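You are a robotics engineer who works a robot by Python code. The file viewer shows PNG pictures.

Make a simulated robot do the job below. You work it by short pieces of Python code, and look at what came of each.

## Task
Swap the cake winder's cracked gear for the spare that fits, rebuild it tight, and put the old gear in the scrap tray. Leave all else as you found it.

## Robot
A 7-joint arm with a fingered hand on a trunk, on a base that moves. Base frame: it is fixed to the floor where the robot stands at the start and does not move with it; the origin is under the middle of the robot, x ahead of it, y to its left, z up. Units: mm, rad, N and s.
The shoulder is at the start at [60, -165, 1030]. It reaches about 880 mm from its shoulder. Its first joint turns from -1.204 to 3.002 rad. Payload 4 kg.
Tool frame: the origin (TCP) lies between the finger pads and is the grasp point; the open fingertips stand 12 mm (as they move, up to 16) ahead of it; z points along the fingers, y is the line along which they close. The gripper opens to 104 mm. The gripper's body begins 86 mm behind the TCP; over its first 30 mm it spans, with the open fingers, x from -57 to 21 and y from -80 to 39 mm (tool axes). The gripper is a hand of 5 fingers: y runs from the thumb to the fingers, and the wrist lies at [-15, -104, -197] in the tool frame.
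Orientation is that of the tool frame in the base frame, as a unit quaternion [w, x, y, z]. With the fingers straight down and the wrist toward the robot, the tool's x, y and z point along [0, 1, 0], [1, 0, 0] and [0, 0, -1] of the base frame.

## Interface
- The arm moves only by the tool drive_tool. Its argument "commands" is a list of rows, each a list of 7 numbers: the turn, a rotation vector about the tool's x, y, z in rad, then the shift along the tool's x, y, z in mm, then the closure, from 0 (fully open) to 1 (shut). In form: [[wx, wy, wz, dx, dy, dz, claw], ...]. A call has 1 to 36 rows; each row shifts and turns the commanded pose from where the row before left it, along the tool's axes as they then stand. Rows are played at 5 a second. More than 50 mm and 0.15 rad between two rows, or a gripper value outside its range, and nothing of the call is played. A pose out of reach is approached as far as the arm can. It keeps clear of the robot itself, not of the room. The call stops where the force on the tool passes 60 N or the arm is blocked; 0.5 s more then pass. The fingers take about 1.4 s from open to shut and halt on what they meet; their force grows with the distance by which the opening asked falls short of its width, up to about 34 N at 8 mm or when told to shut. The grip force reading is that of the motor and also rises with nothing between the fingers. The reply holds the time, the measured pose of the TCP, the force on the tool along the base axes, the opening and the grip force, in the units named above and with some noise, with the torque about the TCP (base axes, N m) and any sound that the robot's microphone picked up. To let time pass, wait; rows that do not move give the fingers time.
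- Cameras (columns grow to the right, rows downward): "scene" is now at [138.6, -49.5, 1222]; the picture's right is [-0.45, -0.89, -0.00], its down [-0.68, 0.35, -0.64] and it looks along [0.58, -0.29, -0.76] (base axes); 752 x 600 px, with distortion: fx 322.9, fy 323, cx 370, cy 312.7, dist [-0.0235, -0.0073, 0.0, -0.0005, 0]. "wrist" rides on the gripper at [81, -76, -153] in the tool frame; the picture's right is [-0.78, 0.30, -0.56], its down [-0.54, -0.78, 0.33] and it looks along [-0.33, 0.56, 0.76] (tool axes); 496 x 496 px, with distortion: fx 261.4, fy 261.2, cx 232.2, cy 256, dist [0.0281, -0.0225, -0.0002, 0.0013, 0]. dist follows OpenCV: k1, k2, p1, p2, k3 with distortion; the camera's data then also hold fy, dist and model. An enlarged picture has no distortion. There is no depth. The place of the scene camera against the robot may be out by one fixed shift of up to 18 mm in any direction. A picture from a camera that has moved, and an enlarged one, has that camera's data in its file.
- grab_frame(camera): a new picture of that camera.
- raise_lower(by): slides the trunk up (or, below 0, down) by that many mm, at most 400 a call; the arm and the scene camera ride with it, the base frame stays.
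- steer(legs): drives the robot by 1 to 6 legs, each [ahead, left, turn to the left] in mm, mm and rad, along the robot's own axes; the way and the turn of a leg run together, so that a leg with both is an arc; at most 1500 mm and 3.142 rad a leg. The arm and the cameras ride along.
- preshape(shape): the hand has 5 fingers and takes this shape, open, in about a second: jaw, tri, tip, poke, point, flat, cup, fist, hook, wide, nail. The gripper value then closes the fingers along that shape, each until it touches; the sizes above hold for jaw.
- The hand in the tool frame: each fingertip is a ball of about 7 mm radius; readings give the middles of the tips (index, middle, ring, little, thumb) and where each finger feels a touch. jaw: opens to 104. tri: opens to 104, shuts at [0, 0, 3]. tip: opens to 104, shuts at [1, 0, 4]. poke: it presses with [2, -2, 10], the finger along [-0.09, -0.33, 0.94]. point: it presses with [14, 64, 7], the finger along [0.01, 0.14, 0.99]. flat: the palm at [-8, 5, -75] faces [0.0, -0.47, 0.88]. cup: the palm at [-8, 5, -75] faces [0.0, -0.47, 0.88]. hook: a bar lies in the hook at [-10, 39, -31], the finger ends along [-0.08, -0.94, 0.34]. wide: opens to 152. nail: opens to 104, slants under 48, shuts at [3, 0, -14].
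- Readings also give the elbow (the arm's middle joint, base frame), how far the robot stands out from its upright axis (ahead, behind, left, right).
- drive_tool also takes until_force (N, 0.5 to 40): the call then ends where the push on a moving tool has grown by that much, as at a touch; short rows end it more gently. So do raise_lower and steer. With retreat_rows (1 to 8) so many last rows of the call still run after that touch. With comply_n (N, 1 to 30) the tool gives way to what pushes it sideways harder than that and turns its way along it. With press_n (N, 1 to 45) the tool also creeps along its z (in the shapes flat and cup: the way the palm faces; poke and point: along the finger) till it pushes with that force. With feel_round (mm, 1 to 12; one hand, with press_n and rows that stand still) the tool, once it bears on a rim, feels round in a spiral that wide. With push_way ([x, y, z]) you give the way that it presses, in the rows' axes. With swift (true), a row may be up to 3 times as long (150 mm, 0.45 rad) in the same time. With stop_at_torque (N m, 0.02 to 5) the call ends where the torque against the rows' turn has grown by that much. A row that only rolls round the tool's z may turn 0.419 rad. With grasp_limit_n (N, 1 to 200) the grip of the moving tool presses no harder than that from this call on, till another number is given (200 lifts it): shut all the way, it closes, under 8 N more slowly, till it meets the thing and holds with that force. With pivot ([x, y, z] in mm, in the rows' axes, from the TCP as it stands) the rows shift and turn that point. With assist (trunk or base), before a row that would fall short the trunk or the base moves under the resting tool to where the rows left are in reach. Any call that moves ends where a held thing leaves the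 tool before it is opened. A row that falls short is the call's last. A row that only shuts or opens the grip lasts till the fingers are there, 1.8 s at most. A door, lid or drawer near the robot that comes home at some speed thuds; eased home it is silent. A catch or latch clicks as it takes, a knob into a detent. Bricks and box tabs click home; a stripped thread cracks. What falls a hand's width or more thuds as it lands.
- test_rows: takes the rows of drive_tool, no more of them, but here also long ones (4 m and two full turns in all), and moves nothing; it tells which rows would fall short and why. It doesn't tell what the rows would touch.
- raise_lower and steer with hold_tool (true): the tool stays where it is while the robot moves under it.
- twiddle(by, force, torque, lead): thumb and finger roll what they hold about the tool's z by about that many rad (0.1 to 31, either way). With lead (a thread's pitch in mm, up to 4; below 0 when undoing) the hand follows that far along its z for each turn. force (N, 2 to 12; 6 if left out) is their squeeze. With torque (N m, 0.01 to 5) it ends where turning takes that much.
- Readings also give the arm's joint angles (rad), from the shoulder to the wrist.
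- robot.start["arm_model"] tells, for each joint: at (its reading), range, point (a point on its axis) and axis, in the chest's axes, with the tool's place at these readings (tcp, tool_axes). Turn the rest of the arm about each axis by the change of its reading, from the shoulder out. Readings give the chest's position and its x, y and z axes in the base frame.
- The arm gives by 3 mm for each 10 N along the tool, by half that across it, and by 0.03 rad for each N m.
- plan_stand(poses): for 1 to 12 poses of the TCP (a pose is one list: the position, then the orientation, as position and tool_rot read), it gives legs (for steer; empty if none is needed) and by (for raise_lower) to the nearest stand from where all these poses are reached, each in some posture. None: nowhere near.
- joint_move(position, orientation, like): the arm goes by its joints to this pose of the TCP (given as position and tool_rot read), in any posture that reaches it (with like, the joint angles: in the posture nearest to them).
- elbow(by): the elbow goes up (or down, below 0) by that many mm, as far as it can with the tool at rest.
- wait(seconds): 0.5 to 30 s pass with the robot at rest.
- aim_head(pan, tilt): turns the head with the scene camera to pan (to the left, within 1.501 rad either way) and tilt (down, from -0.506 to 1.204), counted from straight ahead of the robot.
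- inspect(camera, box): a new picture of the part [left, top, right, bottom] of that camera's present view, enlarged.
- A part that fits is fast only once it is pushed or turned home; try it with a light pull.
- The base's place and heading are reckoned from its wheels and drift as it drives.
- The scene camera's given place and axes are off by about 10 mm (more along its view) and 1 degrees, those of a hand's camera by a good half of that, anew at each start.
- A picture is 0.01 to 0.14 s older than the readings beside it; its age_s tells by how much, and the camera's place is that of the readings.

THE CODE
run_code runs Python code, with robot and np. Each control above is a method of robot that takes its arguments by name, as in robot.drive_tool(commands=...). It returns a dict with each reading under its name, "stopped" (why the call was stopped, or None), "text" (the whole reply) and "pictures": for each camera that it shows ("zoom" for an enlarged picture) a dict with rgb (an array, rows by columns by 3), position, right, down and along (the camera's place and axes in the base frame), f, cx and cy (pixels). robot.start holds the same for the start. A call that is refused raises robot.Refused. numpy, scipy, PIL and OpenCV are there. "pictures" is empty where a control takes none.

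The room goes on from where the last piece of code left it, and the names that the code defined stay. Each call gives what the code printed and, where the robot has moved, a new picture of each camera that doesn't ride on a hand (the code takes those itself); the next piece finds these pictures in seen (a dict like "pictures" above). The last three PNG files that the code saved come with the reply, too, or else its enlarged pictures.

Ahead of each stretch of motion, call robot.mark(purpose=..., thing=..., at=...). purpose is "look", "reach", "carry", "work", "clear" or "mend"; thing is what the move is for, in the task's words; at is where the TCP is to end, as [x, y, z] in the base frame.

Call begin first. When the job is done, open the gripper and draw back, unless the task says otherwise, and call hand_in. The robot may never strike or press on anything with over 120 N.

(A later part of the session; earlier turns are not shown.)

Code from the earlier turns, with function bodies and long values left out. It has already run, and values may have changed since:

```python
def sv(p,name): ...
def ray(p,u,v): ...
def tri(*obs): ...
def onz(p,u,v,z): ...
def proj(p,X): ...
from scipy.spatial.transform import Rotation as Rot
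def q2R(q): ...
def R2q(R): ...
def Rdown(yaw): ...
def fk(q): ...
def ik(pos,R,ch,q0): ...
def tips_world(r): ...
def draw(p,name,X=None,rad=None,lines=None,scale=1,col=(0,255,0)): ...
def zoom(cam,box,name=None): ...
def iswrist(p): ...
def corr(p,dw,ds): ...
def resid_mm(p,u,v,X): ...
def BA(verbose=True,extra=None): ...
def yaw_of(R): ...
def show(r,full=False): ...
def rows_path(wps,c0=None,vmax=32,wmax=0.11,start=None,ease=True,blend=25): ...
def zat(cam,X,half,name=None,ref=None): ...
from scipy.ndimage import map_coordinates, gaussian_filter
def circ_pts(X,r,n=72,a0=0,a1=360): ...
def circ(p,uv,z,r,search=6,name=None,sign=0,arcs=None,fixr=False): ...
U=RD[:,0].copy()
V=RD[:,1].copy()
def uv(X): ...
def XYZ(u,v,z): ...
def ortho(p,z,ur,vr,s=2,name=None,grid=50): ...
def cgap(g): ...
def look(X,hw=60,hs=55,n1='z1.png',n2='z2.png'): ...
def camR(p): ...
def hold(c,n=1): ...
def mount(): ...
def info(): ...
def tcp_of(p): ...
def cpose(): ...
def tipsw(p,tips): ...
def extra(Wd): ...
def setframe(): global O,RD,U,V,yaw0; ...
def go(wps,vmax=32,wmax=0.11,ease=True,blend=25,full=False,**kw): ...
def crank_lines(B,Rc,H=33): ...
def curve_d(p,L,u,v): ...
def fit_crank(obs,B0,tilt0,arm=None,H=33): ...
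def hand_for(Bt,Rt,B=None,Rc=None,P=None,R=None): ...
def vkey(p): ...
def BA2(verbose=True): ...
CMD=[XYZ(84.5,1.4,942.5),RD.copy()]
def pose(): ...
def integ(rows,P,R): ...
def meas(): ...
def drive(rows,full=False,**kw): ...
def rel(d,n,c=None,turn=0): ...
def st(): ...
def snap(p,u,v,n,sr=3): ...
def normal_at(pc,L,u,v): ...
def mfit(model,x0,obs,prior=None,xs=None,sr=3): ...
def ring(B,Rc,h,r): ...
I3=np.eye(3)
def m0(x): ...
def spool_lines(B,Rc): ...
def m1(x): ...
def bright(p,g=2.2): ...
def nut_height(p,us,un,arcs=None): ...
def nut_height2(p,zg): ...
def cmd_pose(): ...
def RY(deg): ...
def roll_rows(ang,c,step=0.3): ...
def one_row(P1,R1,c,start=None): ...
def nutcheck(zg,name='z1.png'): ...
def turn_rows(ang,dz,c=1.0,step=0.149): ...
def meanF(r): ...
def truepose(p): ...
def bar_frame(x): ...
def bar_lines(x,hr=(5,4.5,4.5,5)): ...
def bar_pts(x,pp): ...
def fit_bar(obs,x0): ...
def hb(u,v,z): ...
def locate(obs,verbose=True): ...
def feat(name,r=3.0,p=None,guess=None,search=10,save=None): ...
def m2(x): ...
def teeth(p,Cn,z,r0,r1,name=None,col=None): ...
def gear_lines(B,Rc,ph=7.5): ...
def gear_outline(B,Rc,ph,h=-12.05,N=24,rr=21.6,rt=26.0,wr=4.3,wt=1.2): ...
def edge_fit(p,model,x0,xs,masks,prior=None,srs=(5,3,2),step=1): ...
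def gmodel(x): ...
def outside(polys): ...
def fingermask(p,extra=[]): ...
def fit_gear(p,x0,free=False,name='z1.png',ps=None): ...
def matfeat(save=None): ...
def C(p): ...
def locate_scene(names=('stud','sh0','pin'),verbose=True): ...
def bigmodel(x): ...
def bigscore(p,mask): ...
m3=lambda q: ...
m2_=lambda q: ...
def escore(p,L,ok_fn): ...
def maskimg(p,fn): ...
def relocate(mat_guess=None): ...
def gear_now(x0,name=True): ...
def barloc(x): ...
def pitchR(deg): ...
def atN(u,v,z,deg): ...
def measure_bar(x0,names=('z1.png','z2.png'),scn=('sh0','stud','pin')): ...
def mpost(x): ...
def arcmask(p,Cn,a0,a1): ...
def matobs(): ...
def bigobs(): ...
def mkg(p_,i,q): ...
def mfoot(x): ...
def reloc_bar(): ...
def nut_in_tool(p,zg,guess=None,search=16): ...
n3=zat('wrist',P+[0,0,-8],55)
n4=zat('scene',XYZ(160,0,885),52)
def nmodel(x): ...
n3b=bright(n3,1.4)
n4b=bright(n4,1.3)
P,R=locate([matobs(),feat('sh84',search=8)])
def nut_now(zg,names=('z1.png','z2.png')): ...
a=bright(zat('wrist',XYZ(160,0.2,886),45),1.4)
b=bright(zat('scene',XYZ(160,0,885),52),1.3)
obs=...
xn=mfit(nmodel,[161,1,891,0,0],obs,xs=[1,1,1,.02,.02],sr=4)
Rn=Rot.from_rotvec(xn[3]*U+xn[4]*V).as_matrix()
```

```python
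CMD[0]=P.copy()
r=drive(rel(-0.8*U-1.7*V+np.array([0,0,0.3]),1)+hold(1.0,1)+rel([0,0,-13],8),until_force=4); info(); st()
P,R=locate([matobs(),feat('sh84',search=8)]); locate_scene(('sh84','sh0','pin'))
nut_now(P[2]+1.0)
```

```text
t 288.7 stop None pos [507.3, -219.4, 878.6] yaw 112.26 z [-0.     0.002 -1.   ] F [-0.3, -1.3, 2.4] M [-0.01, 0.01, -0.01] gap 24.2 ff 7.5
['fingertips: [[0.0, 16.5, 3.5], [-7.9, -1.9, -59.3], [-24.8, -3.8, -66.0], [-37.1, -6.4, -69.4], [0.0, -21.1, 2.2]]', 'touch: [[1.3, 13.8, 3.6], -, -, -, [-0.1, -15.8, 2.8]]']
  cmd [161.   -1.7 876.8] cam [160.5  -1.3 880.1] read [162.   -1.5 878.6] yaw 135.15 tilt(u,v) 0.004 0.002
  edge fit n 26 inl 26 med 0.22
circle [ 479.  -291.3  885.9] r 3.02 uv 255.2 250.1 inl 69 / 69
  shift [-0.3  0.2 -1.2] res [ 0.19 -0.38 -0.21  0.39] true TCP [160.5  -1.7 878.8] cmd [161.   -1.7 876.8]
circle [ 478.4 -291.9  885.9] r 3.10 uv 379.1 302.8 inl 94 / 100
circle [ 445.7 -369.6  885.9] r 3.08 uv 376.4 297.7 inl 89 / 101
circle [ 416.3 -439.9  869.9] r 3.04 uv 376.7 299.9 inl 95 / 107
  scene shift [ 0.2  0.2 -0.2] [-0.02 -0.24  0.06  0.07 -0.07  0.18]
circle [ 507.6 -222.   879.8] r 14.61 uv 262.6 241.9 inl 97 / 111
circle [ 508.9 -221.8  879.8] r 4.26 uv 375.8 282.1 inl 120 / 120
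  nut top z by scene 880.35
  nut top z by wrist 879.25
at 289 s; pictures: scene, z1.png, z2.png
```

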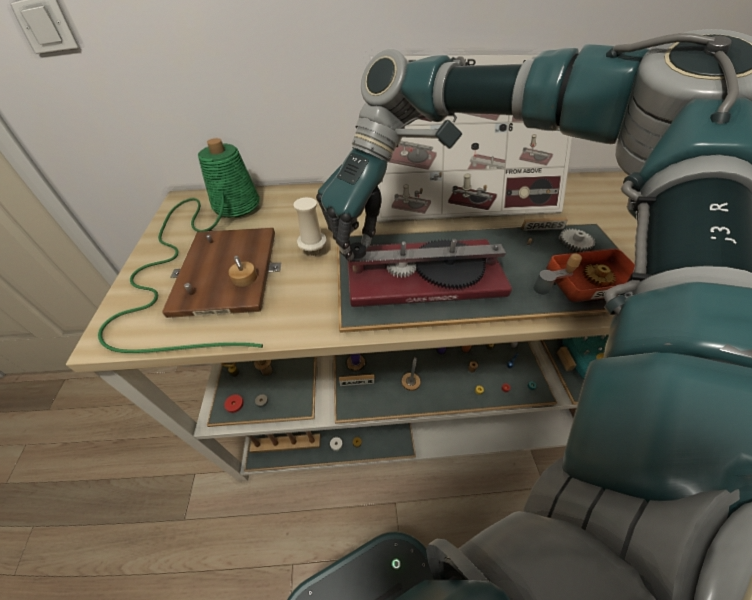

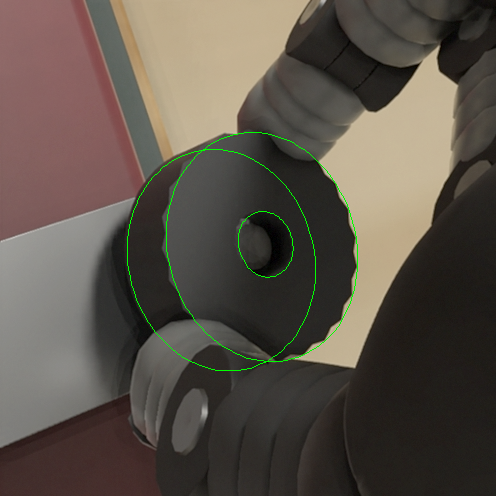

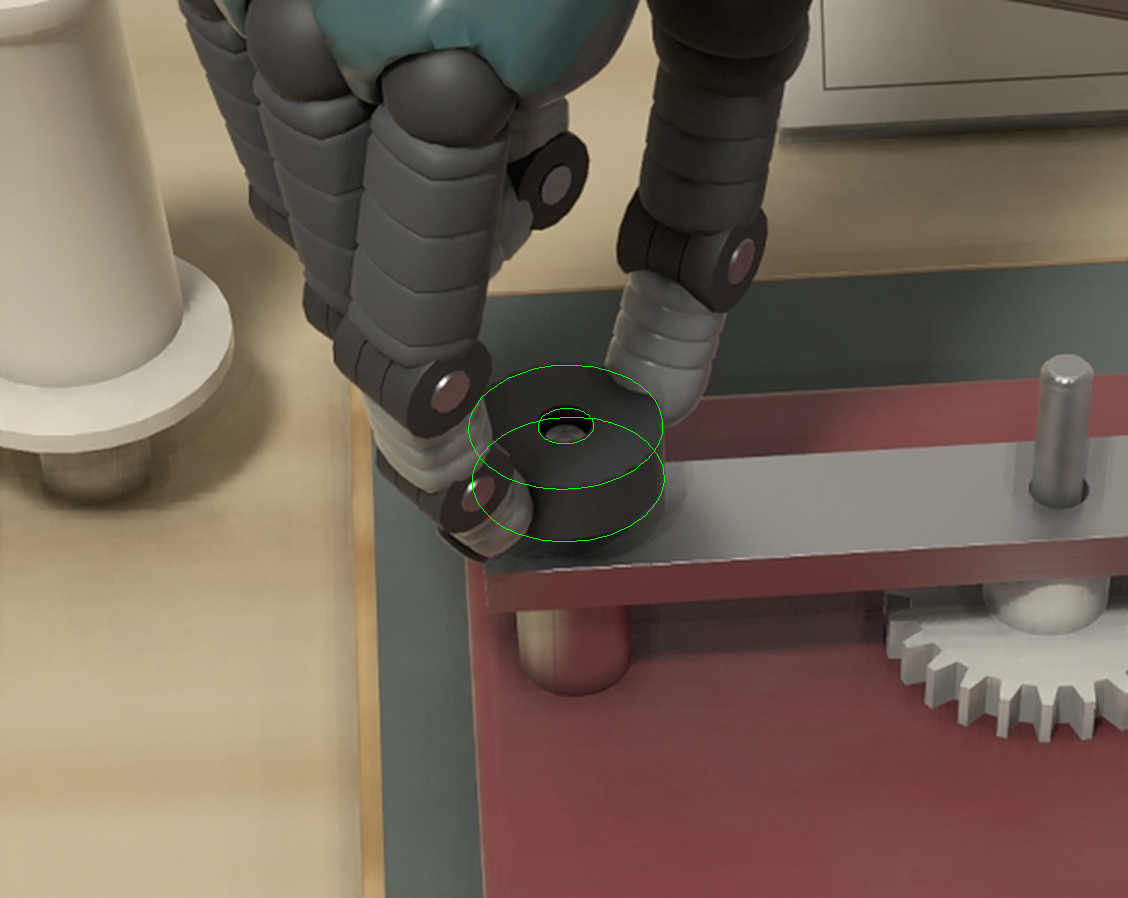

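```python
def screw_rows(ang,dz,piv,c=1.0,step=0.149):
    n=int(np.ceil(abs(ang)/step))+1; w_=np.ones(n); w_[0]=w_[-1]=0.5; w_/=w_.sum(); pv=np.array([piv[0],piv[1],0.]); rows=[]
    for a in w_:
        s=pv-Rot.from_rotvec([0,0,ang*a]).apply(pv); rows.append([0,0,float(ang*a),float(s[0]),float(s[1]),float(dz*a),float(c)])
    return rows
CMD[0]=XYZ(160.7,-1.6,877.8); CMD[1]=RY(135.1)
robot.mark(purpose='work',thing='thumb nut',at=XYZ(160,0.2,876).round(0).tolist())
A=np.radians(220)
r=drive(screw_rows(A,0.7,(-0.7,-1.7))+hold(1.0,2),stop_at_torque=0.15); info(); P,R=st()
def nut_z(zg):
    a=bright(zat('wrist',XYZ(160,0.2,zg),42),1.4); S=XYZ(160.1,0.2,0)
    oa=circ(a,proj(C(a),XYZ(160,0.2,zg))[0],zg,14.6,search=20); X=onz(C(a),oa[1],oa[2],zg); P,R=truepose(a)
    print('  nut in tool',(R.T@(X-P)).round(1)); sv(a,'z1.png'); return a,X
a,X=nut_z(879.4); b=zat('scene',XYZ(160,0,875),52); sv(bright(b,1.3),'z2.png')
```

```text
t 294.5 stop None pos [508.3, -224.0, 878.7] yaw -107.49 z [ 0.002  0.002 -1.   ] F [0.5, 0.6, 0.7] M [0.02, 0.0, 0.03] gap 26.7 ff 7.8
['mean force: [0.38, 0.97, 2.13]', 'fingertips: [[0.5, 16.9, 3.8], [-7.9, -1.9, -59.3], [-24.8, -3.8, -66.0], [-37.1, -6.4, -69.4], [0.7, -22.5, 2.4]]', 'touch: [[-0.8, 12.5, 3.4], -, -, -, [0.0, -16.1, 2.4]]']
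  cmd [158.4   0.9 877.1] cam [157.8   0.2 877.8] read [158.2   1.2 878.7] yaw -84.64 tilt(u,v) 0.002 -0.001
circle [ 507.2 -221.7  879.4] r 14.66 uv 254.6 251.1 inl 90 / 110
  nut in tool [-0.7 -2.1 -1.6]
at 295 s; pictures: scene, z1.png, z2.png
```

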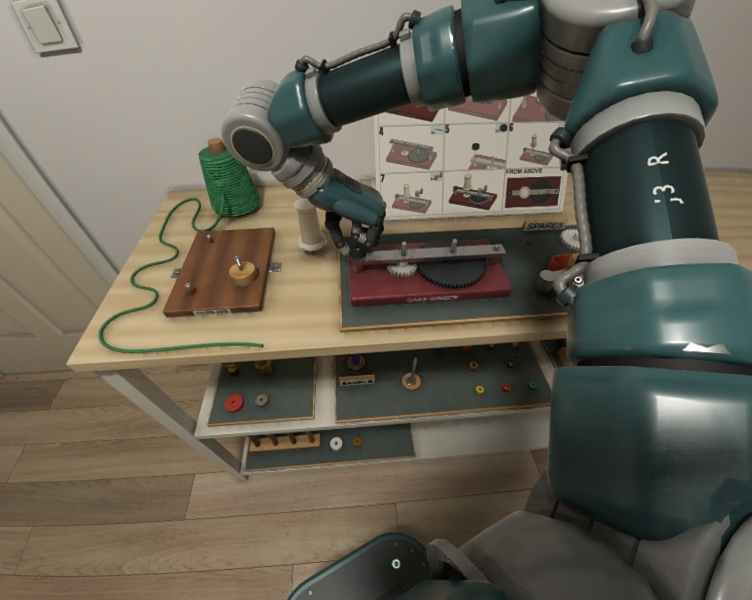

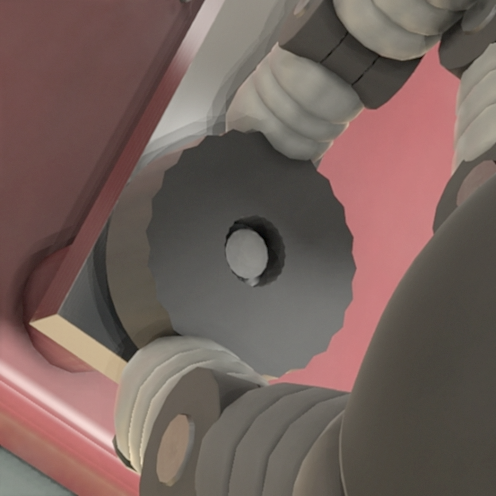

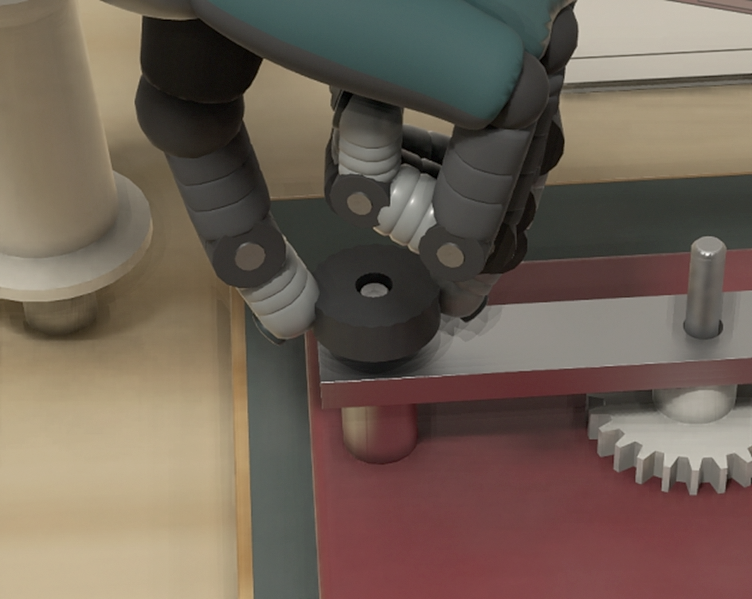

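```python
nut_height(a,(246,253),(252,253))
locate_scene(('sh84','sh0'))
def nut_z_scene(zg):
    b=bright(zat('scene',XYZ(160,0,875),52),1.3)
    ob=circ(b,proj(C(b),XYZ(160,0.2,zg))[0],zg,14.6,search=5,arcs=[(100,250)])
    o_,d_=ray(C(b),ob[1],ob[2]); S=XYZ(160.1,0.2,0); t=((S-o_)[:2]@d_[:2])/(d_[:2]@d_[:2]); print('  nut top z by scene %.2f'%(o_+t*d_)[2])
    draw(C(b),'z2.png',lines=nmodel([160.1,0.2,zg,0,0])[:3],scale=1.5)
nut_z_scene(879.4)
```

```text
circle [ 507.4 -221.7  877.9] r 2.98 uv 246.6 253.0 inl 120 / 120
circle [ 506.3 -222.2  877.9] r 14.76 uv 254.7 250.6 inl 97 / 98
nut top z 879.69 miss [-0.01  0.02] stud [159.9  -0.5 877.9]
circle [ 478.2 -291.9  885.9] r 3.40 uv 376.4 303.8 inl 77 / 92
circle [ 445.7 -369.6  885.9] r 3.27 uv 373.3 298.6 inl 90 / 103
  scene shift [0.2 0.3 0.1] [-0.07 -0.21  0.04  0.2 ]
circle [ 509.2 -222.1  879.4] r 15.08 uv 373.4 283.2 inl 37 / 38
  nut top z by scene 880.25
at 295 s; pictures: z2.png
```

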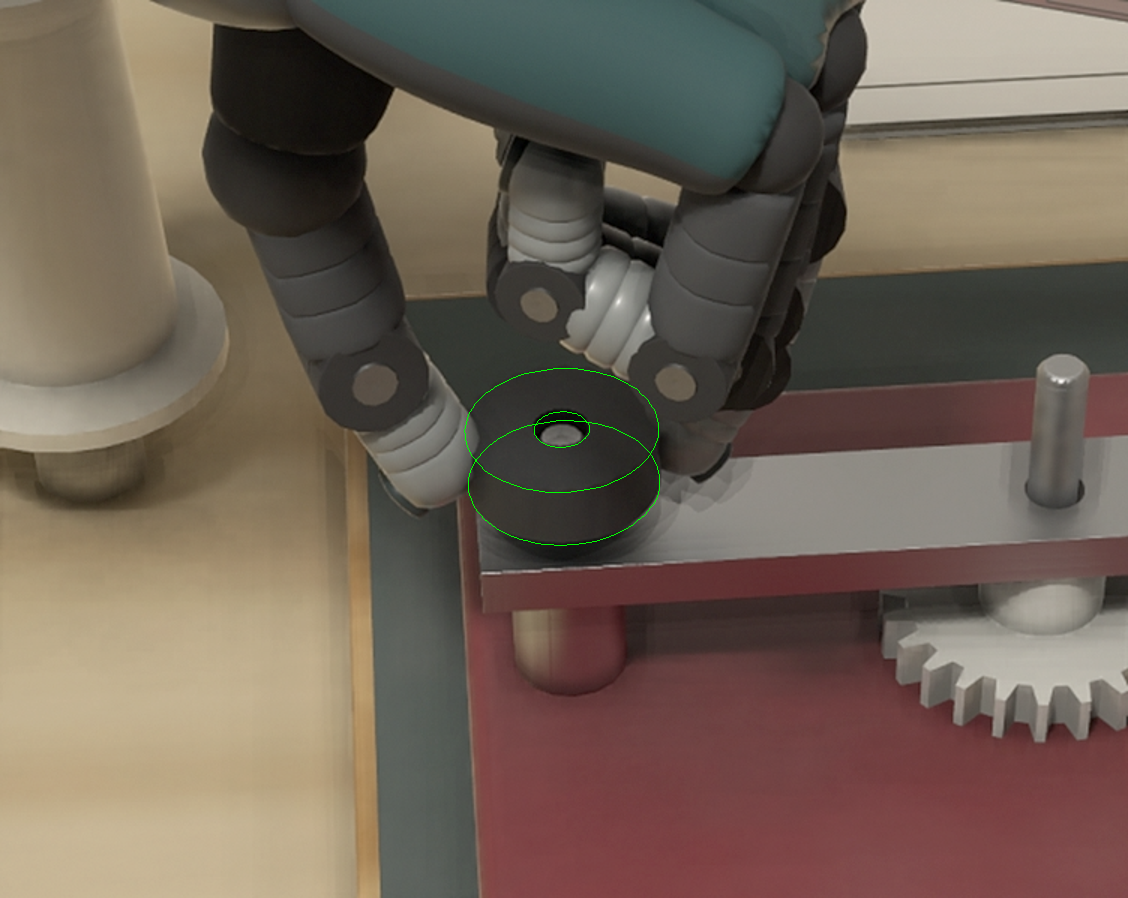

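```python
def windback(ang,dz):
    # open, turn back about the nut's axis
    P0,R0=pose(); ax=P0+R0@np.array([-0.6,-1.6,0])
    rows=rel([0,0,dz],1,c=cgap(40))+hold(cgap(44))+roll_rows(-ang,cgap(44),0.3)
    P1,R1=integ(rows,P0,R0); d=ax+[0,0,dz]-(P1+R1@np.array([-0.6,-1.6,0]))
    s=R1.T@d
    return rows+[[0,0,0,float(s[0]),float(s[1]),float(s[2]),cgap(36)]]
zt=879.7
for k in range(3):
    r=drive(windback(A,1.2 if k==0 else 0.0)+hold(1.0),grasp_limit_n=8)
    r=drive(screw_rows(A,0.76,(-0.6,-1.6))+hold(1.0,2),stop_at_torque=0.15); info(); P,R=st()
    zt-=0.76
    a,X=nut_z(zt)
    q=proj(C(a),np.array([X[0],X[1],877.9]))[0]
    nut_height(a,q,proj(C(a),X)[0])
    if r['stopped']: break
b=zat('scene',XYZ(160,0,875),52); sv(bright(b,1.3),'z2.png')
```

```text
t 300.3 stop None pos [507.9, -220.7, 878.3] yaw 111.90 z [-0.003  0.006 -1.   ] F [0.4, 0.5, -0.4] M [-0.04, -0.01, -0.04] gap 25.8 ff 8.1
t 306.3 stop None pos [510.0, -221.8, 879.1] yaw -107.61 z [-0.002  0.002 -1.   ] F [-0.6, 1.8, -0.2] M [-0.05, 0.01, 0.02] gap 24.4 ff 7.8
['mean force: [-1.72, 0.49, -0.23]', 'fingertips: [[0.0, 17.6, 4.3], [-7.7, -1.3, -59.5], [-24.5, -4.1, -65.4], [-37.6, -6.1, -69.9], [-2.0, -20.7, 3.1]]', 'touch: [[0.2, 13.3, 3.6], -, -, -, [0.5, -14.8, 3.5]]']
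  cmd [158.4   0.9 877.5] cam [160.4   1.9 879.1] read [160.8   1.9 879.1] yaw -84.77 tilt(u,v) 0.002 -0.002
circle [ 509.2 -221.1  878.9] r 14.60 uv 240.0 251.5 inl 94 / 112
  nut in tool [-0.9 -0.8  0.2]
circle [ 509.2 -221.1  877.9] r 3.00 uv 235.0 252.8 inl 119 / 119
circle [ 508.5 -221.4  877.9] r 14.67 uv 240.2 251.2 inl 94 / 97
nut top z 879.01 miss [-0.01  0.03] stud [161.2   0.9 877.9]
t 312.2 stop None pos [506.5, -219.4, 880.2] yaw 111.90 z [-0.003  0.004 -1.   ] F [0.3, 0.9, -0.6] M [-0.02, -0.02, -0.01] gap 27.1 ff 8.6
t 318.2 stop None pos [508.5, -221.9, 880.0] yaw -107.72 z [-0.002  0.    -1.   ] F [-2.0, -2.4, -0.3] M [0.0, 0.03, -0.01] gap 24.0 ff 8.3
['mean force: [-2.07, -2.03, 0.24]', 'fingertips: [[0.5, 17.5, 3.4], [-8.6, -3.1, -58.6], [-25.6, -5.6, -66.2], [-37.0, -5.8, -70.8], [0.5, -20.6, 3.4]]', 'touch: [[-0.2, 13.3, 3.9], -, -, -, [0.1, -14.1, 3.4]]']
  cmd [158.4   0.9 876.8] cam [158.5   0.7 879.4] read [160.2   0.6 880. ] yaw -84.84 tilt(u,v) -0.005 -0.005
circle [ 507.2 -222.3  878.2] r 14.63 uv 253.5 247.6 inl 87 / 111
  nut in tool [-1.1 -0.9  1.2]
circle [ 507.3 -222.3  877.9] r 3.01 uv 251.5 248.1 inl 120 / 120
circle [ 507.  -222.4  877.9] r 14.64 uv 253.7 247.4 inl 93 / 93
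nut top z 878.32 miss [ 0. -0.] stud [159.3  -0.4 877.9]
t 324.6 stop None pos [509.2, -219.3, 879.6] yaw 112.26 z [-0.002  0.008 -1.   ] F [0.0, -0.7, -0.4] M [0.02, 0.01, -0.03] gap 26.3 ff 8.0
t 330.6 stop None pos [507.4, -221.8, 879.3] yaw -107.83 z [ 0.004 -0.001 -1.   ] F [-3.6, 0.5, 0.8] M [-0.05, 0.02, 0.01] gap 25.5 ff 8.2
['mean force: [-3.08, -0.01, -0.07]', 'fingertips: [[0.3, 18.8, 4.0], [-8.7, -2.8, -58.9], [-25.3, -3.8, -65.4], [-37.3, -4.3, -71.0], [0.7, -20.4, 1.6]]', 'touch: [[0.4, 12.6, 4.4], -, -, -, [1.1, -15.4, 2.7]]']
  cmd [158.4   0.9 876. ] cam [160.5   0.4 879. ] read [159.8  -0.5 879.3] yaw -84.98 tilt(u,v) 0.001 0.002
circle [ 508.6 -220.8  877.4] r 14.59 uv 246.4 255.4 inl 86 / 110
  nut in tool [-0.2 -0.7  1.6]
circle [ 508.7 -220.8  877.9] r 3.00 uv 248.0 254.7 inl 120 / 120
circle [ 508.9 -220.7  877.9] r 14.50 uv 246.5 255.3 inl 86 / 86
nut top z 877.59 miss [-0.02  0.05] stud [161.3   0.3 877.9]
at 331 s; pictures: scene, z1.png, z2.png
```

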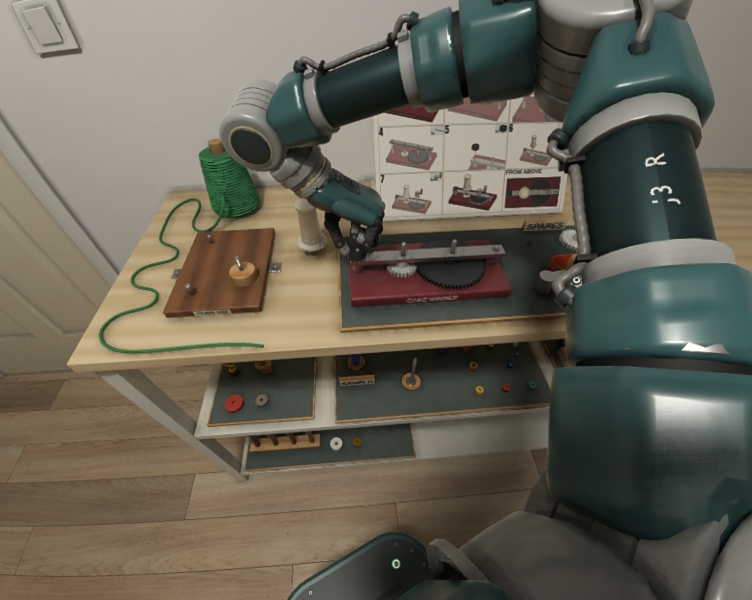

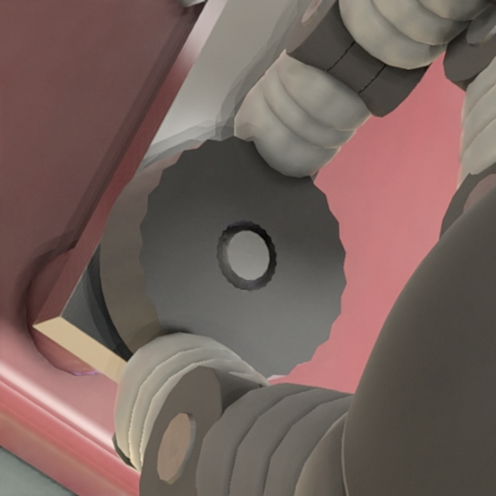

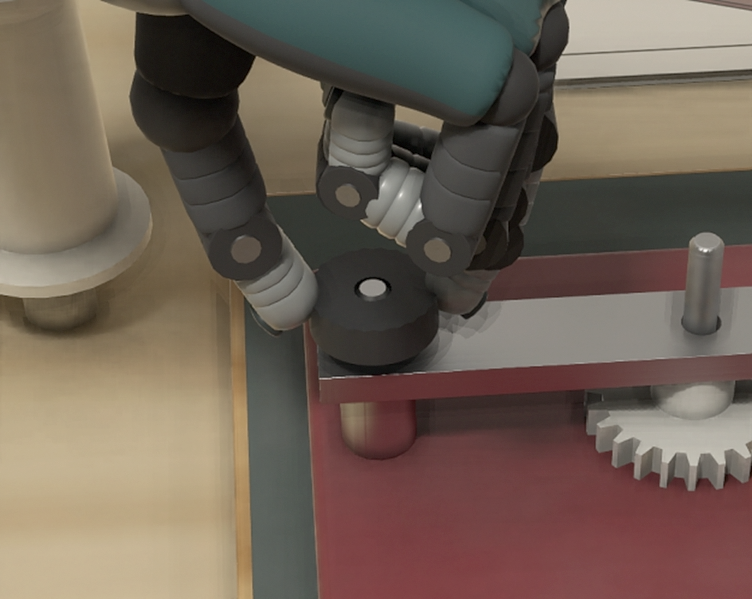

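```python
CMD[0]=XYZ(160.0,0.3,879.0)
rows=windback(A,-2.6)
rows[0][3:6]=[float(a_) for a_ in np.array(rows[0][3:6])+CMD[1].T@np.array([-0.7,0,0])]
r=drive(rows+hold(1.0),grasp_limit_n=10); st(); a,X=nut_z(877.6)
r=drive(screw_rows(A,0.7,(-0.6,-1.2))+hold(1.0,2),stop_at_torque=0.12); info(); P,R=st()
a,X=nut_z(876.9)
nut_height(a,proj(C(a),np.array([X[0],X[1],877.9]))[0],proj(C(a),X)[0])
b=zat('scene',XYZ(160,0,875),52); sv(bright(b,1.3),'z2.png')
```

```text
t 336.3 stop None pos [507.3, -218.9, 877.8] yaw 112.26 z [-0.003  0.004 -1.   ] F [0.3, 1.0, -0.4] M [0.01, 0.01, -0.03] gap 25.7 ff 10.1
  cmd [162.   -2.6 876.4] cam [161.7  -1.2 876.9] read [162.5  -1.7 877.8] yaw 135.04 tilt(u,v) 0.004 -0.001
circle [ 508.2 -222.4  877.6] r 14.66 uv 248.8 252.6 inl 86 / 108
  nut in tool [ 0.3 -2.7 -0.7]
t 342.2 stop None pos [506.1, -222.6, 876.5] yaw -107.95 z [ 0.002 -0.002 -1.   ] F [-2.7, -3.0, 0.7] M [-0.06, 0.01, 0.04] gap 21.6 ff 9.8
['mean force: [-2.88, -2.22, -0.22]', 'fingertips: [[-0.6, 17.3, 5.1], [-8.2, -2.2, -59.1], [-25.5, -3.7, -64.3], [-36.6, -5.2, -71.3], [1.4, -20.5, 3.1]]', 'touch: [[0.5, 12.5, 3.8], -, -, -, [0.3, -15.4, 3.0]]']
  cmd [160.4  -0.7 875.7] cam [159.6   0.3 877.7] read [158.6  -1.4 876.5] yaw -84.96 tilt(u,v) -0.003 0.000
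circle [ 507.6 -221.4  876.9] r 14.67 uv 254.0 250.8 inl 83 / 107
  nut in tool [-0.8 -0.7  0.8]
circle [ 507.5 -221.4  877.9] r 3.00 uv 259.1 248.8 inl 115 / 115
circle [ 508.2 -221.1  877.9] r 14.58 uv 253.9 250.8 inl 85 / 88
nut top z 876.74 miss [ 0.   -0.01] stud [160.2  -0.6 877.9]
at 342 s; pictures: scene, z1.png, z2.png
```

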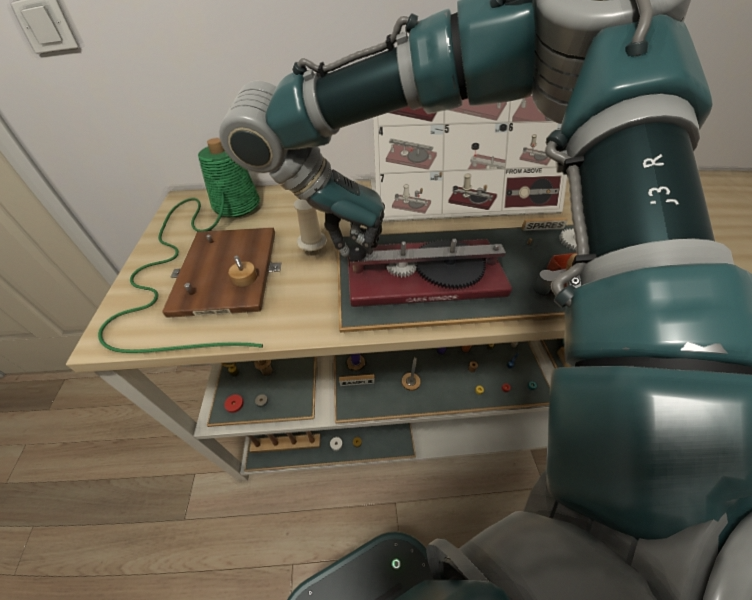

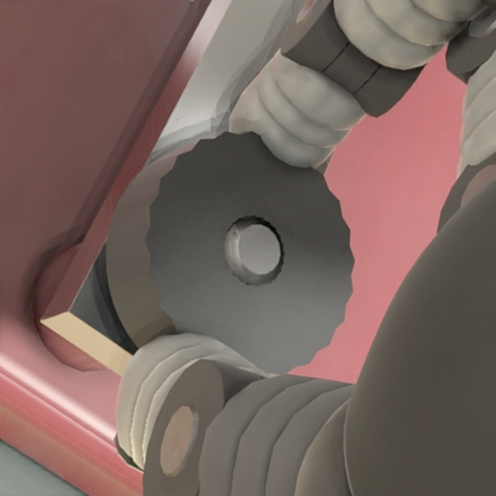

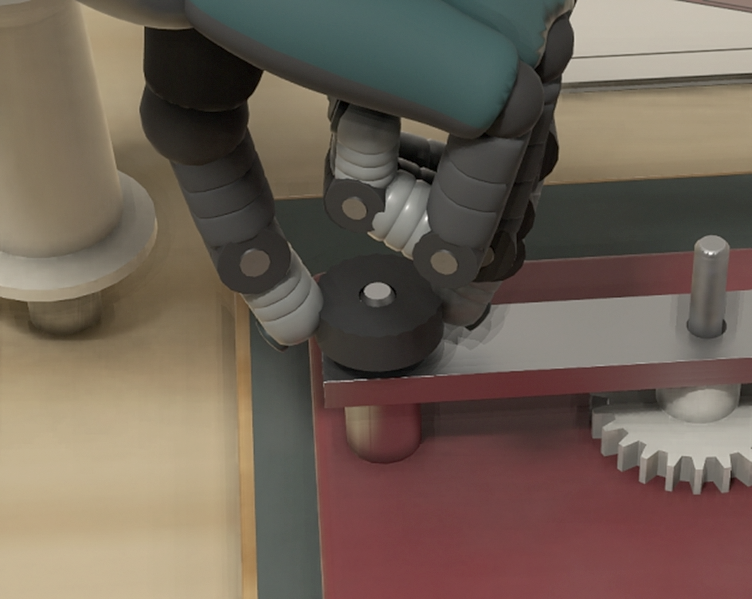

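```python
CMD[0]=XYZ(159.5,0.2,877.0)
rows=windback(np.radians(150),-0.8)
rows[0][3:6]=[float(a_) for a_ in np.array(rows[0][3:6])+CMD[1].T@np.array([-0.8,-0.7,0])]
r=drive(rows+hold(1.0),grasp_limit_n=12); st(); info(); a,X=nut_z(876.8); a0=a
r=drive(screw_rows(np.radians(100),0.2,(-0.5,-1.4),step=0.06)+hold(1.0,2),stop_at_torque=0.2); info(); P,R=st()
a,X=nut_z(876.7)
nut_height(a,proj(C(a),np.array([X[0],X[1],877.9]))[0],proj(C(a),X)[0])
```

```text
t 347.4 stop None pos [509.2, -217.9, 875.8] yaw 42.35 z [ 0.001  0.008 -1.   ] F [1.6, 0.9, 0.3] M [0.03, -0.01, -0.03] gap 21.8 ff 12.2
  cmd [161.8  -0.9 876.2] cam [163.9   0.3 876.1] read [164.1  -0.4 875.8] yaw 65.30 tilt(u,v) 0.006 0.002
['fingertips: [[0.2, 15.8, 3.6], [-8.9, -3.1, -53.1], [-25.0, -7.0, -59.8], [-35.6, -7.1, -66.1], [-0.3, -22.0, 2.8]]', 'touch: [[0.9, 12.3, 4.1], -, -, -, [-1.0, -17.2, 3.5]]']
circle [ 508.4 -221.   876.8] r 14.57 uv 246.1 241.5 inl 84 / 109
  nut in tool [-1.1 -2.7 -0.8]
t 353.3 stop stopped in row 19: the torque grew by the amount asked; the commanded pose is now the measured one pos [511.1, -221.3, 876.4] yaw -14.70 z [ 0.003  0.002 -1.   ] F [1.4, -0.1, -0.6] M [0.0, -0.02, 0.2] gap 21.6 ff 11.8
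['fingertips: [[0.2, 15.8, 3.6], [-7.9, -2.4, -59.3], [-25.7, -5.2, -66.7], [-36.8, -5.0, -71.2], [-0.3, -22.0, 2.8]]', 'touch: [[-0.2, 11.4, 4.5], -, -, -, [0.1, -16.4, 3.2]]', 'stopped in row 19: the torque grew by the amount asked; the commanded pose is now the measured one']
  cmd [159.7   0.6 876. ] cam [160.3   2.5 876.8] read [161.7   2.7 876.4] yaw 8.16 tilt(u,v) 0.003 0.006
circle [ 508.  -223.1  876.7] r 14.60 uv 256.3 249.5 inl 79 / 108
  nut in tool [-1.2 -2.1  0. ]
circle [ 507.9 -223.1  877.9] r 3.01 uv 261.8 248.5 inl 110 / 110
circle [ 507.6 -222.4  877.9] r 14.48 uv 256.1 250.2 inl 87 / 89
nut top z 876.72 miss [0.04 0.02] stud [158.8   0.5 877.9]
at 353 s; pictures: scene, z1.png
```

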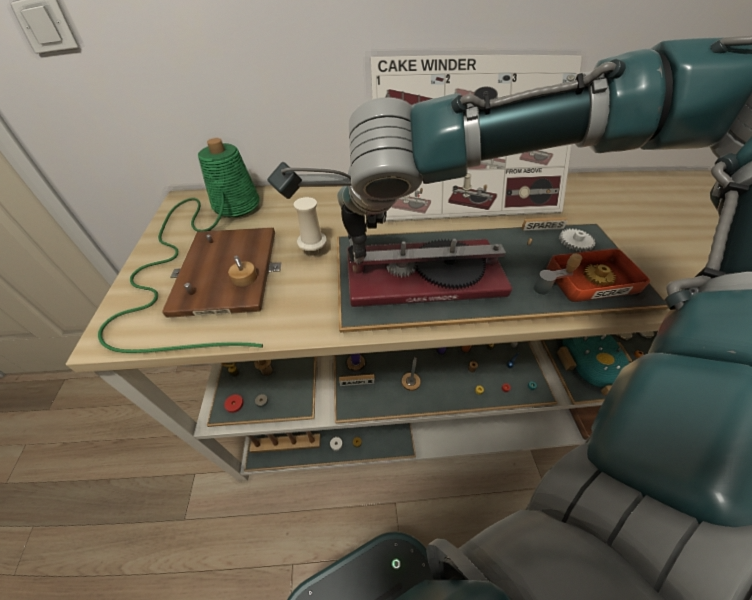

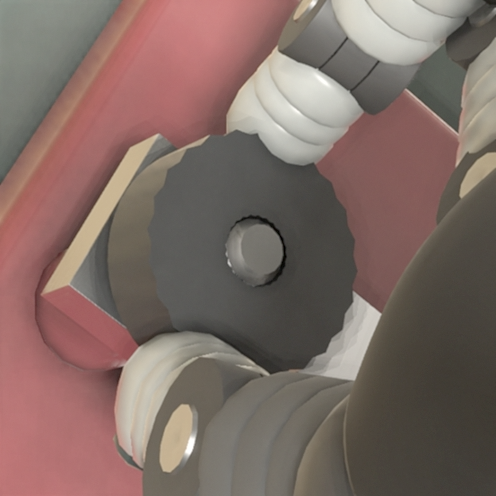

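```python
a1_=a
r=drive(screw_rows(np.radians(24),0.05,(-1.0,-1.9),step=0.04)+hold(1.0,2),stop_at_torque=0.1,full=True); P,R=st()
a,X=nut_z(876.7)
nut_height(a,proj(C(a),np.array([X[0],X[1],877.9]))[0],proj(C(a),X)[0])
def knurl_phase(a,X,N=24):
    im=teeth(a,X,X[2],13.2,16.2).astype(float).mean(2)
    g=np.abs(np.diff(gaussian_filter(im,1),axis=0)); rr=g.argmax(0)*0.1; ang=np.radians(np.arange(0,360,0.5)); ok=g.max(0)>1.5
    out=[]
    for n in (20,22,24,26,28,30): z_=((rr-np.median(rr[ok]))*np.exp(1j*n*ang))[ok].mean(); out.append((round(abs(z_),3),n,round(np.degrees(np.angle(z_))/n,1)))
    return max(out)
def nutc(a,z):
    o=circ(a,(250,250),z,14.6,search=16); return onz(C(a),o[1],o[2],z)
print([knurl_phase(p_,nutc(p_,876.75)) for p_ in (a0,a1_,a)])
```

```text
time_s: 356.8
position: [510.8, -221.3, 877.0]
tool_rot: [-0.001, 0.873, 0.488, 0.006]
contact_force: [1.0, -1.3, -0.2]
moment: [0.0, 0.01, 0.22]
finger_gap: 21.6
finger_force: 12.4
shape: tip
fingertips: [[0.2, 15.8, 3.6], [-7.9, -2.4, -59.3], [-25.7, -5.2, -66.7], [-36.8, -5.0, -71.2], [-0.5, -22.3, 3.1]]
touch: [[-0.9, 11.7, 4.0], -, -, -, [-0.2, -17.8, 3.1]]
joint angles: [-0.777, 2.248, 0.778, 2.135, 1.23, -1.279, 1.765]
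elbow: [227.0, -420.1, 1170.6]
joints allow a turn about the tool's z of: [1.571, -4.189]
trunk travel left (down, up): [-520.0, 390.0]
robot x, y, heading: [-2.1, -1.4, -0.001]
stands out: [553.0, 240.0, 240.0, 503.0]
chest position: [1.0, -3.5, 1024.9]
chest axes: [[1.0, -0.0003, -0.0022], [0.0003, 1.0, 0.0033], [0.0022, -0.0033, 1.0]]
head pan, tilt: [-0.469, 0.867]
stopped in row 10: the torque grew by the amount asked; the commanded pose is now the measured one
  cmd [160.4   0.3 876. ] cam [161.1   2.8 876.5] read [161.6   2.4 877. ] yaw -8.72 tilt(u,v) 0.006 0.005
circle [ 508.4 -221.3  876.7] r 14.59 uv 242.2 245.1 inl 91 / 111
  nut in tool [-0.8 -2.5 -0.2]
circle [ 508.4 -221.3  877.9] r 2.99 uv 248.1 243.3 inl 116 / 116
circle [ 508.2 -220.5  877.9] r 14.47 uv 242.3 245.3 inl 92 / 93
nut top z 876.65 miss [-0.03 -0.01] stud [160.7   0.2 877.9]
circle [ 508.4 -221.   876.8] r 14.58 uv 246.1 241.6 inl 86 / 107
circle [ 508.  -223.1  876.8] r 14.61 uv 256.2 249.7 inl 82 / 105
circle [ 508.4 -221.2  876.8] r 14.58 uv 242.3 245.2 inl 92 / 113
[(np.float64(0.079), 24, np.float64(2.8)), (np.float64(0.064), 24, np.float64(3.3)), (np.float64(0.111), 24, np.float64(-2.2))]
at 357 s; pictures: scene, z1.png
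```

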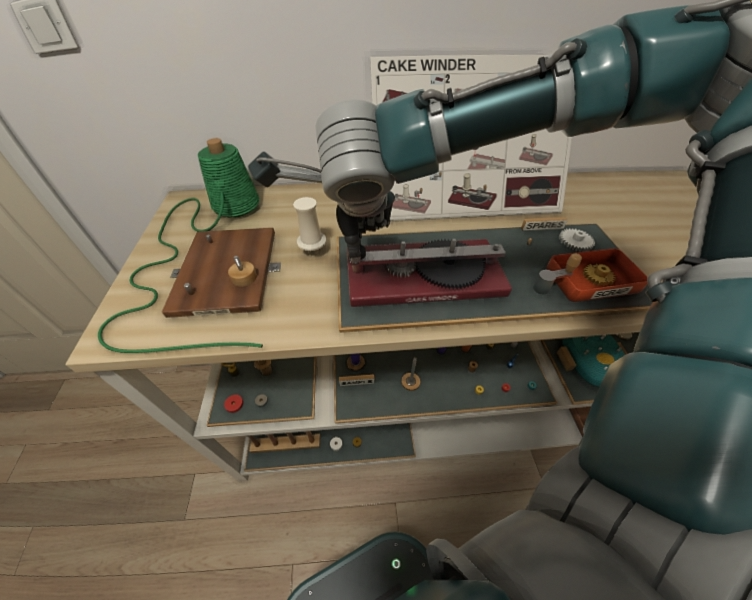

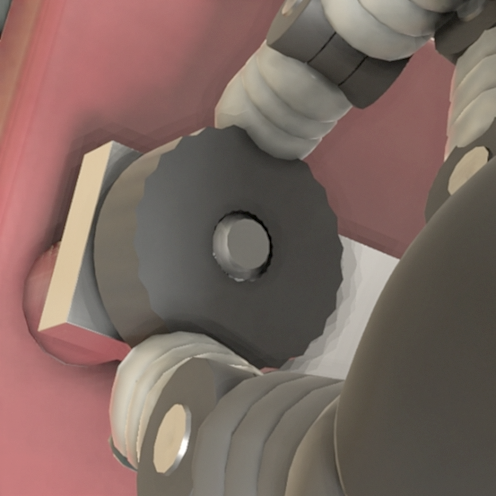

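```python
import inspect as _insp
r=robot.grab_frame(camera='scene'); p=r['pictures']['scene']
from PIL import Image
Image.fromarray(p['rgb']).resize((1504,1200),Image.LANCZOS).save('z1.png')
r2=robot.grab_frame(camera='wrist'); 
Image.fromarray(r2['pictures']['wrist']['rgb']).resize((992,992),Image.LANCZOS).save('z2.png')
print(r['text'][:1500])
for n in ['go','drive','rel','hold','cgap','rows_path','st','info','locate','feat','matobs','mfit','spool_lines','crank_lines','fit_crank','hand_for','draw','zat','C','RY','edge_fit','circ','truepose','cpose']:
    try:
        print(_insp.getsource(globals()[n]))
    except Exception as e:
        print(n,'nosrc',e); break
```

```text
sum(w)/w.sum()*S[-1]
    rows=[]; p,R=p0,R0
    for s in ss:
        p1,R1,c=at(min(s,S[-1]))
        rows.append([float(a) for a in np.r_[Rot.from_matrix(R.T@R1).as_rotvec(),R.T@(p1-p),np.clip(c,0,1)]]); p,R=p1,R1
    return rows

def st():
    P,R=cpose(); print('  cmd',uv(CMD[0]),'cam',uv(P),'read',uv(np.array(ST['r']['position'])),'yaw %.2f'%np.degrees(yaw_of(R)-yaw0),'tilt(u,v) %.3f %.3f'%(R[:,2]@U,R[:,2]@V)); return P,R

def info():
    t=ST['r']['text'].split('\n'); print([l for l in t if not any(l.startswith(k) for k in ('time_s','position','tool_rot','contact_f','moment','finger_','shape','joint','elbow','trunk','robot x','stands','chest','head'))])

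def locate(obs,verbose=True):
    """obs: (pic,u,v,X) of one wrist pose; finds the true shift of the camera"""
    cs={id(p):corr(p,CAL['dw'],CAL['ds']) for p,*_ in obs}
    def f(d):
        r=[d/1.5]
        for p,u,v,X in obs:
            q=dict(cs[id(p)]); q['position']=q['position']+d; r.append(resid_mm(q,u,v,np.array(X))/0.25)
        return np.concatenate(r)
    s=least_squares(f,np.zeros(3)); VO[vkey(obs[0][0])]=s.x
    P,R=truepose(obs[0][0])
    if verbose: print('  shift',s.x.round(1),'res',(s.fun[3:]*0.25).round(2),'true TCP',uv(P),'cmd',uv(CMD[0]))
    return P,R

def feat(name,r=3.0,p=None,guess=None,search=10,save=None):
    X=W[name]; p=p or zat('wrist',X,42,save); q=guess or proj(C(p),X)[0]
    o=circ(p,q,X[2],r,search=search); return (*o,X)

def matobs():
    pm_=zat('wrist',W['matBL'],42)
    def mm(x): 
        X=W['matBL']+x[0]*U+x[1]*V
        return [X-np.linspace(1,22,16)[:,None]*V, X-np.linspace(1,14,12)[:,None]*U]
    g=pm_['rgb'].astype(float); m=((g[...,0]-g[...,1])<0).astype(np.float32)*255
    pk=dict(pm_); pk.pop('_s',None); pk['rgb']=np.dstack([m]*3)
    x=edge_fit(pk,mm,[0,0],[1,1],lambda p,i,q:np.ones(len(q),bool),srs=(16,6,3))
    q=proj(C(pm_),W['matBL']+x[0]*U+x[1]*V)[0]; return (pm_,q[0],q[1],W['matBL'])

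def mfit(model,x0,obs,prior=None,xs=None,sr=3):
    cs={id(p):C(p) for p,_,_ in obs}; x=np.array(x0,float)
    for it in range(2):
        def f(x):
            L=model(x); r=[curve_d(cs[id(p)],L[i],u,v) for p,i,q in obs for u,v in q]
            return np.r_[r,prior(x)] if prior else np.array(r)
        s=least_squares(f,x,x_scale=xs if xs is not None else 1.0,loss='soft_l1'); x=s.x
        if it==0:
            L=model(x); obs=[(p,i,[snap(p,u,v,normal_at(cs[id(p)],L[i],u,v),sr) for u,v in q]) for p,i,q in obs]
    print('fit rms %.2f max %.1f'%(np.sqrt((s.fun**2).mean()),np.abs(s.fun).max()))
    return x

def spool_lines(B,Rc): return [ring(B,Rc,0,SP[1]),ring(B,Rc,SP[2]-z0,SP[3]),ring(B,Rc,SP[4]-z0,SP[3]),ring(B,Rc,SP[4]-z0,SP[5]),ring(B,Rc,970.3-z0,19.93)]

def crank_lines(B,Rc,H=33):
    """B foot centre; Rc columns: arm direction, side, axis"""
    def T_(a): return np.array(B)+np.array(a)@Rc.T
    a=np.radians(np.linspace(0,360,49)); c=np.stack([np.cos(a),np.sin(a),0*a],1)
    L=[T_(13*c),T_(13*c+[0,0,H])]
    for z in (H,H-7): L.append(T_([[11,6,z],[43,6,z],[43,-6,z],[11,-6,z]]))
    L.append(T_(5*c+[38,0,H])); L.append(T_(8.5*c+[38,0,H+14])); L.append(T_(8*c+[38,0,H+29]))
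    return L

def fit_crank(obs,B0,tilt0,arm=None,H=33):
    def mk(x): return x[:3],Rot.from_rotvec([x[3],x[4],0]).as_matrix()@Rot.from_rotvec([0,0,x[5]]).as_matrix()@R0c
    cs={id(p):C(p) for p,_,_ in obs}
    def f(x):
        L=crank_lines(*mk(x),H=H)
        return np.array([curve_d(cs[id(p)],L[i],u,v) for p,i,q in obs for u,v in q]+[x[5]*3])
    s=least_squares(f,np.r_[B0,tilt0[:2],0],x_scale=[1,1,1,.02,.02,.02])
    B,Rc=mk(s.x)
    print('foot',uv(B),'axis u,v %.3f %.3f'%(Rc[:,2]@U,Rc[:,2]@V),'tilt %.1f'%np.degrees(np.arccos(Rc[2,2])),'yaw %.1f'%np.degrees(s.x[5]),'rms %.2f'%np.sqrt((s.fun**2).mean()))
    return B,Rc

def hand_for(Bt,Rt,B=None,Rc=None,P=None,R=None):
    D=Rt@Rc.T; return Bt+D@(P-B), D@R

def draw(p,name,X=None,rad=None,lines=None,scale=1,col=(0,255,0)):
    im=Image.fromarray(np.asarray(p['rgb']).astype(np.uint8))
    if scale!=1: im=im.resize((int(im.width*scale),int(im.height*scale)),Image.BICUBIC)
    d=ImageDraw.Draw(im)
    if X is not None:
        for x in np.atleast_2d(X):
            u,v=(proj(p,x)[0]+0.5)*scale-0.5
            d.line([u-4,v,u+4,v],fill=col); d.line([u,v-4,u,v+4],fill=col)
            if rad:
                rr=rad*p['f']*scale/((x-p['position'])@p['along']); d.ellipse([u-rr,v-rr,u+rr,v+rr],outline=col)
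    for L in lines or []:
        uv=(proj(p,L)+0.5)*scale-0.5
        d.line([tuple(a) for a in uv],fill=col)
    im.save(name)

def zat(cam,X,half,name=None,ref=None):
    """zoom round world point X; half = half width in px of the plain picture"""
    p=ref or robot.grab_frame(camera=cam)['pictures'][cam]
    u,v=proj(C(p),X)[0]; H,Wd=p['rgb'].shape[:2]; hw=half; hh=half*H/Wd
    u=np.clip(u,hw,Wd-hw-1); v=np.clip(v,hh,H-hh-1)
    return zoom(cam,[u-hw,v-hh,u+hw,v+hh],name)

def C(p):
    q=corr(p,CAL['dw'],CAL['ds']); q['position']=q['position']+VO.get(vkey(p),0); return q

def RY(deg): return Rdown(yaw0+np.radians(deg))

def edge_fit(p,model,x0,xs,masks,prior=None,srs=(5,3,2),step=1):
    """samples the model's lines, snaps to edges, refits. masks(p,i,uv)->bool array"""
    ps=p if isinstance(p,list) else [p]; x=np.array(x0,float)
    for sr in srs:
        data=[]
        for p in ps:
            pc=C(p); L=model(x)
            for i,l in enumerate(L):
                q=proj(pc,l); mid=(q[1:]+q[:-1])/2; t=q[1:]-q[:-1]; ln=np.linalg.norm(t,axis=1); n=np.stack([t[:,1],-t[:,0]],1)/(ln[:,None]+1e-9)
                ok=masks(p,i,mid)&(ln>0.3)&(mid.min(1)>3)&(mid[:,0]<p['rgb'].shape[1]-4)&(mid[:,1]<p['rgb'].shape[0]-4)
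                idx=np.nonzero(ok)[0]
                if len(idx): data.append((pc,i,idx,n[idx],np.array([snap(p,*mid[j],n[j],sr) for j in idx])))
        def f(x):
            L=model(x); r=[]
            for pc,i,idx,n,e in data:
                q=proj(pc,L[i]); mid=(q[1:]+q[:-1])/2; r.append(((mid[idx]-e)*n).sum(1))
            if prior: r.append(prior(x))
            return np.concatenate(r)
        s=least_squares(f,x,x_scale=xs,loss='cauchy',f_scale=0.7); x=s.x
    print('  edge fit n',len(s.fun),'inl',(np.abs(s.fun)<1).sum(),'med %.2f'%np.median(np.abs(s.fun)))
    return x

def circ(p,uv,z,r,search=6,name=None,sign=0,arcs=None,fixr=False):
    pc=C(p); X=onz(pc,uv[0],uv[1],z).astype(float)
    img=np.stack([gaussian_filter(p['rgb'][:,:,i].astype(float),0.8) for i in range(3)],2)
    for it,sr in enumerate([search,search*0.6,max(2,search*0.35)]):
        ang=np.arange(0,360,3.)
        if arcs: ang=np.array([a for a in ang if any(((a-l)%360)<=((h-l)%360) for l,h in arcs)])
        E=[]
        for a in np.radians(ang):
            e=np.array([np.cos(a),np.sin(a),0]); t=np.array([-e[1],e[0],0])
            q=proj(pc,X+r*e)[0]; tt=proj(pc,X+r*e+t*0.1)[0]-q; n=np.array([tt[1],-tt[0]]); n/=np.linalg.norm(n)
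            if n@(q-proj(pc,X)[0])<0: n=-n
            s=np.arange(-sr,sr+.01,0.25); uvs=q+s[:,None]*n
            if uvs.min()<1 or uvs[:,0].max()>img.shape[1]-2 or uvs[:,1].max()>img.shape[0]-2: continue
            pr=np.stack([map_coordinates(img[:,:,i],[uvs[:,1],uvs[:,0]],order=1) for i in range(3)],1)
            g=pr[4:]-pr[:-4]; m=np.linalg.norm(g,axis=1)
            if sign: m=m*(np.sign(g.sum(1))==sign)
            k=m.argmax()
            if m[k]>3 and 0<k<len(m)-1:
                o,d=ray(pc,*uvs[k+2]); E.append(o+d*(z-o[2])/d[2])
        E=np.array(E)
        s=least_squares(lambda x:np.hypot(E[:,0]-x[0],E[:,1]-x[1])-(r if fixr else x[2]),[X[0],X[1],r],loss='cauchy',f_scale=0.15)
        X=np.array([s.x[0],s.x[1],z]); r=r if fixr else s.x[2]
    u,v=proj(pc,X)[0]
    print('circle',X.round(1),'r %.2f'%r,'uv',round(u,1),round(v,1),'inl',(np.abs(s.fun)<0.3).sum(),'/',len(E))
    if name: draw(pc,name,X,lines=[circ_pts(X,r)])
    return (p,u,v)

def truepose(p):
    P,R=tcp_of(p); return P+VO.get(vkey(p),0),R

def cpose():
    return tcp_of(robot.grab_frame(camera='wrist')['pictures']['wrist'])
at 357 s; pictures: z1.png, z2.png
```

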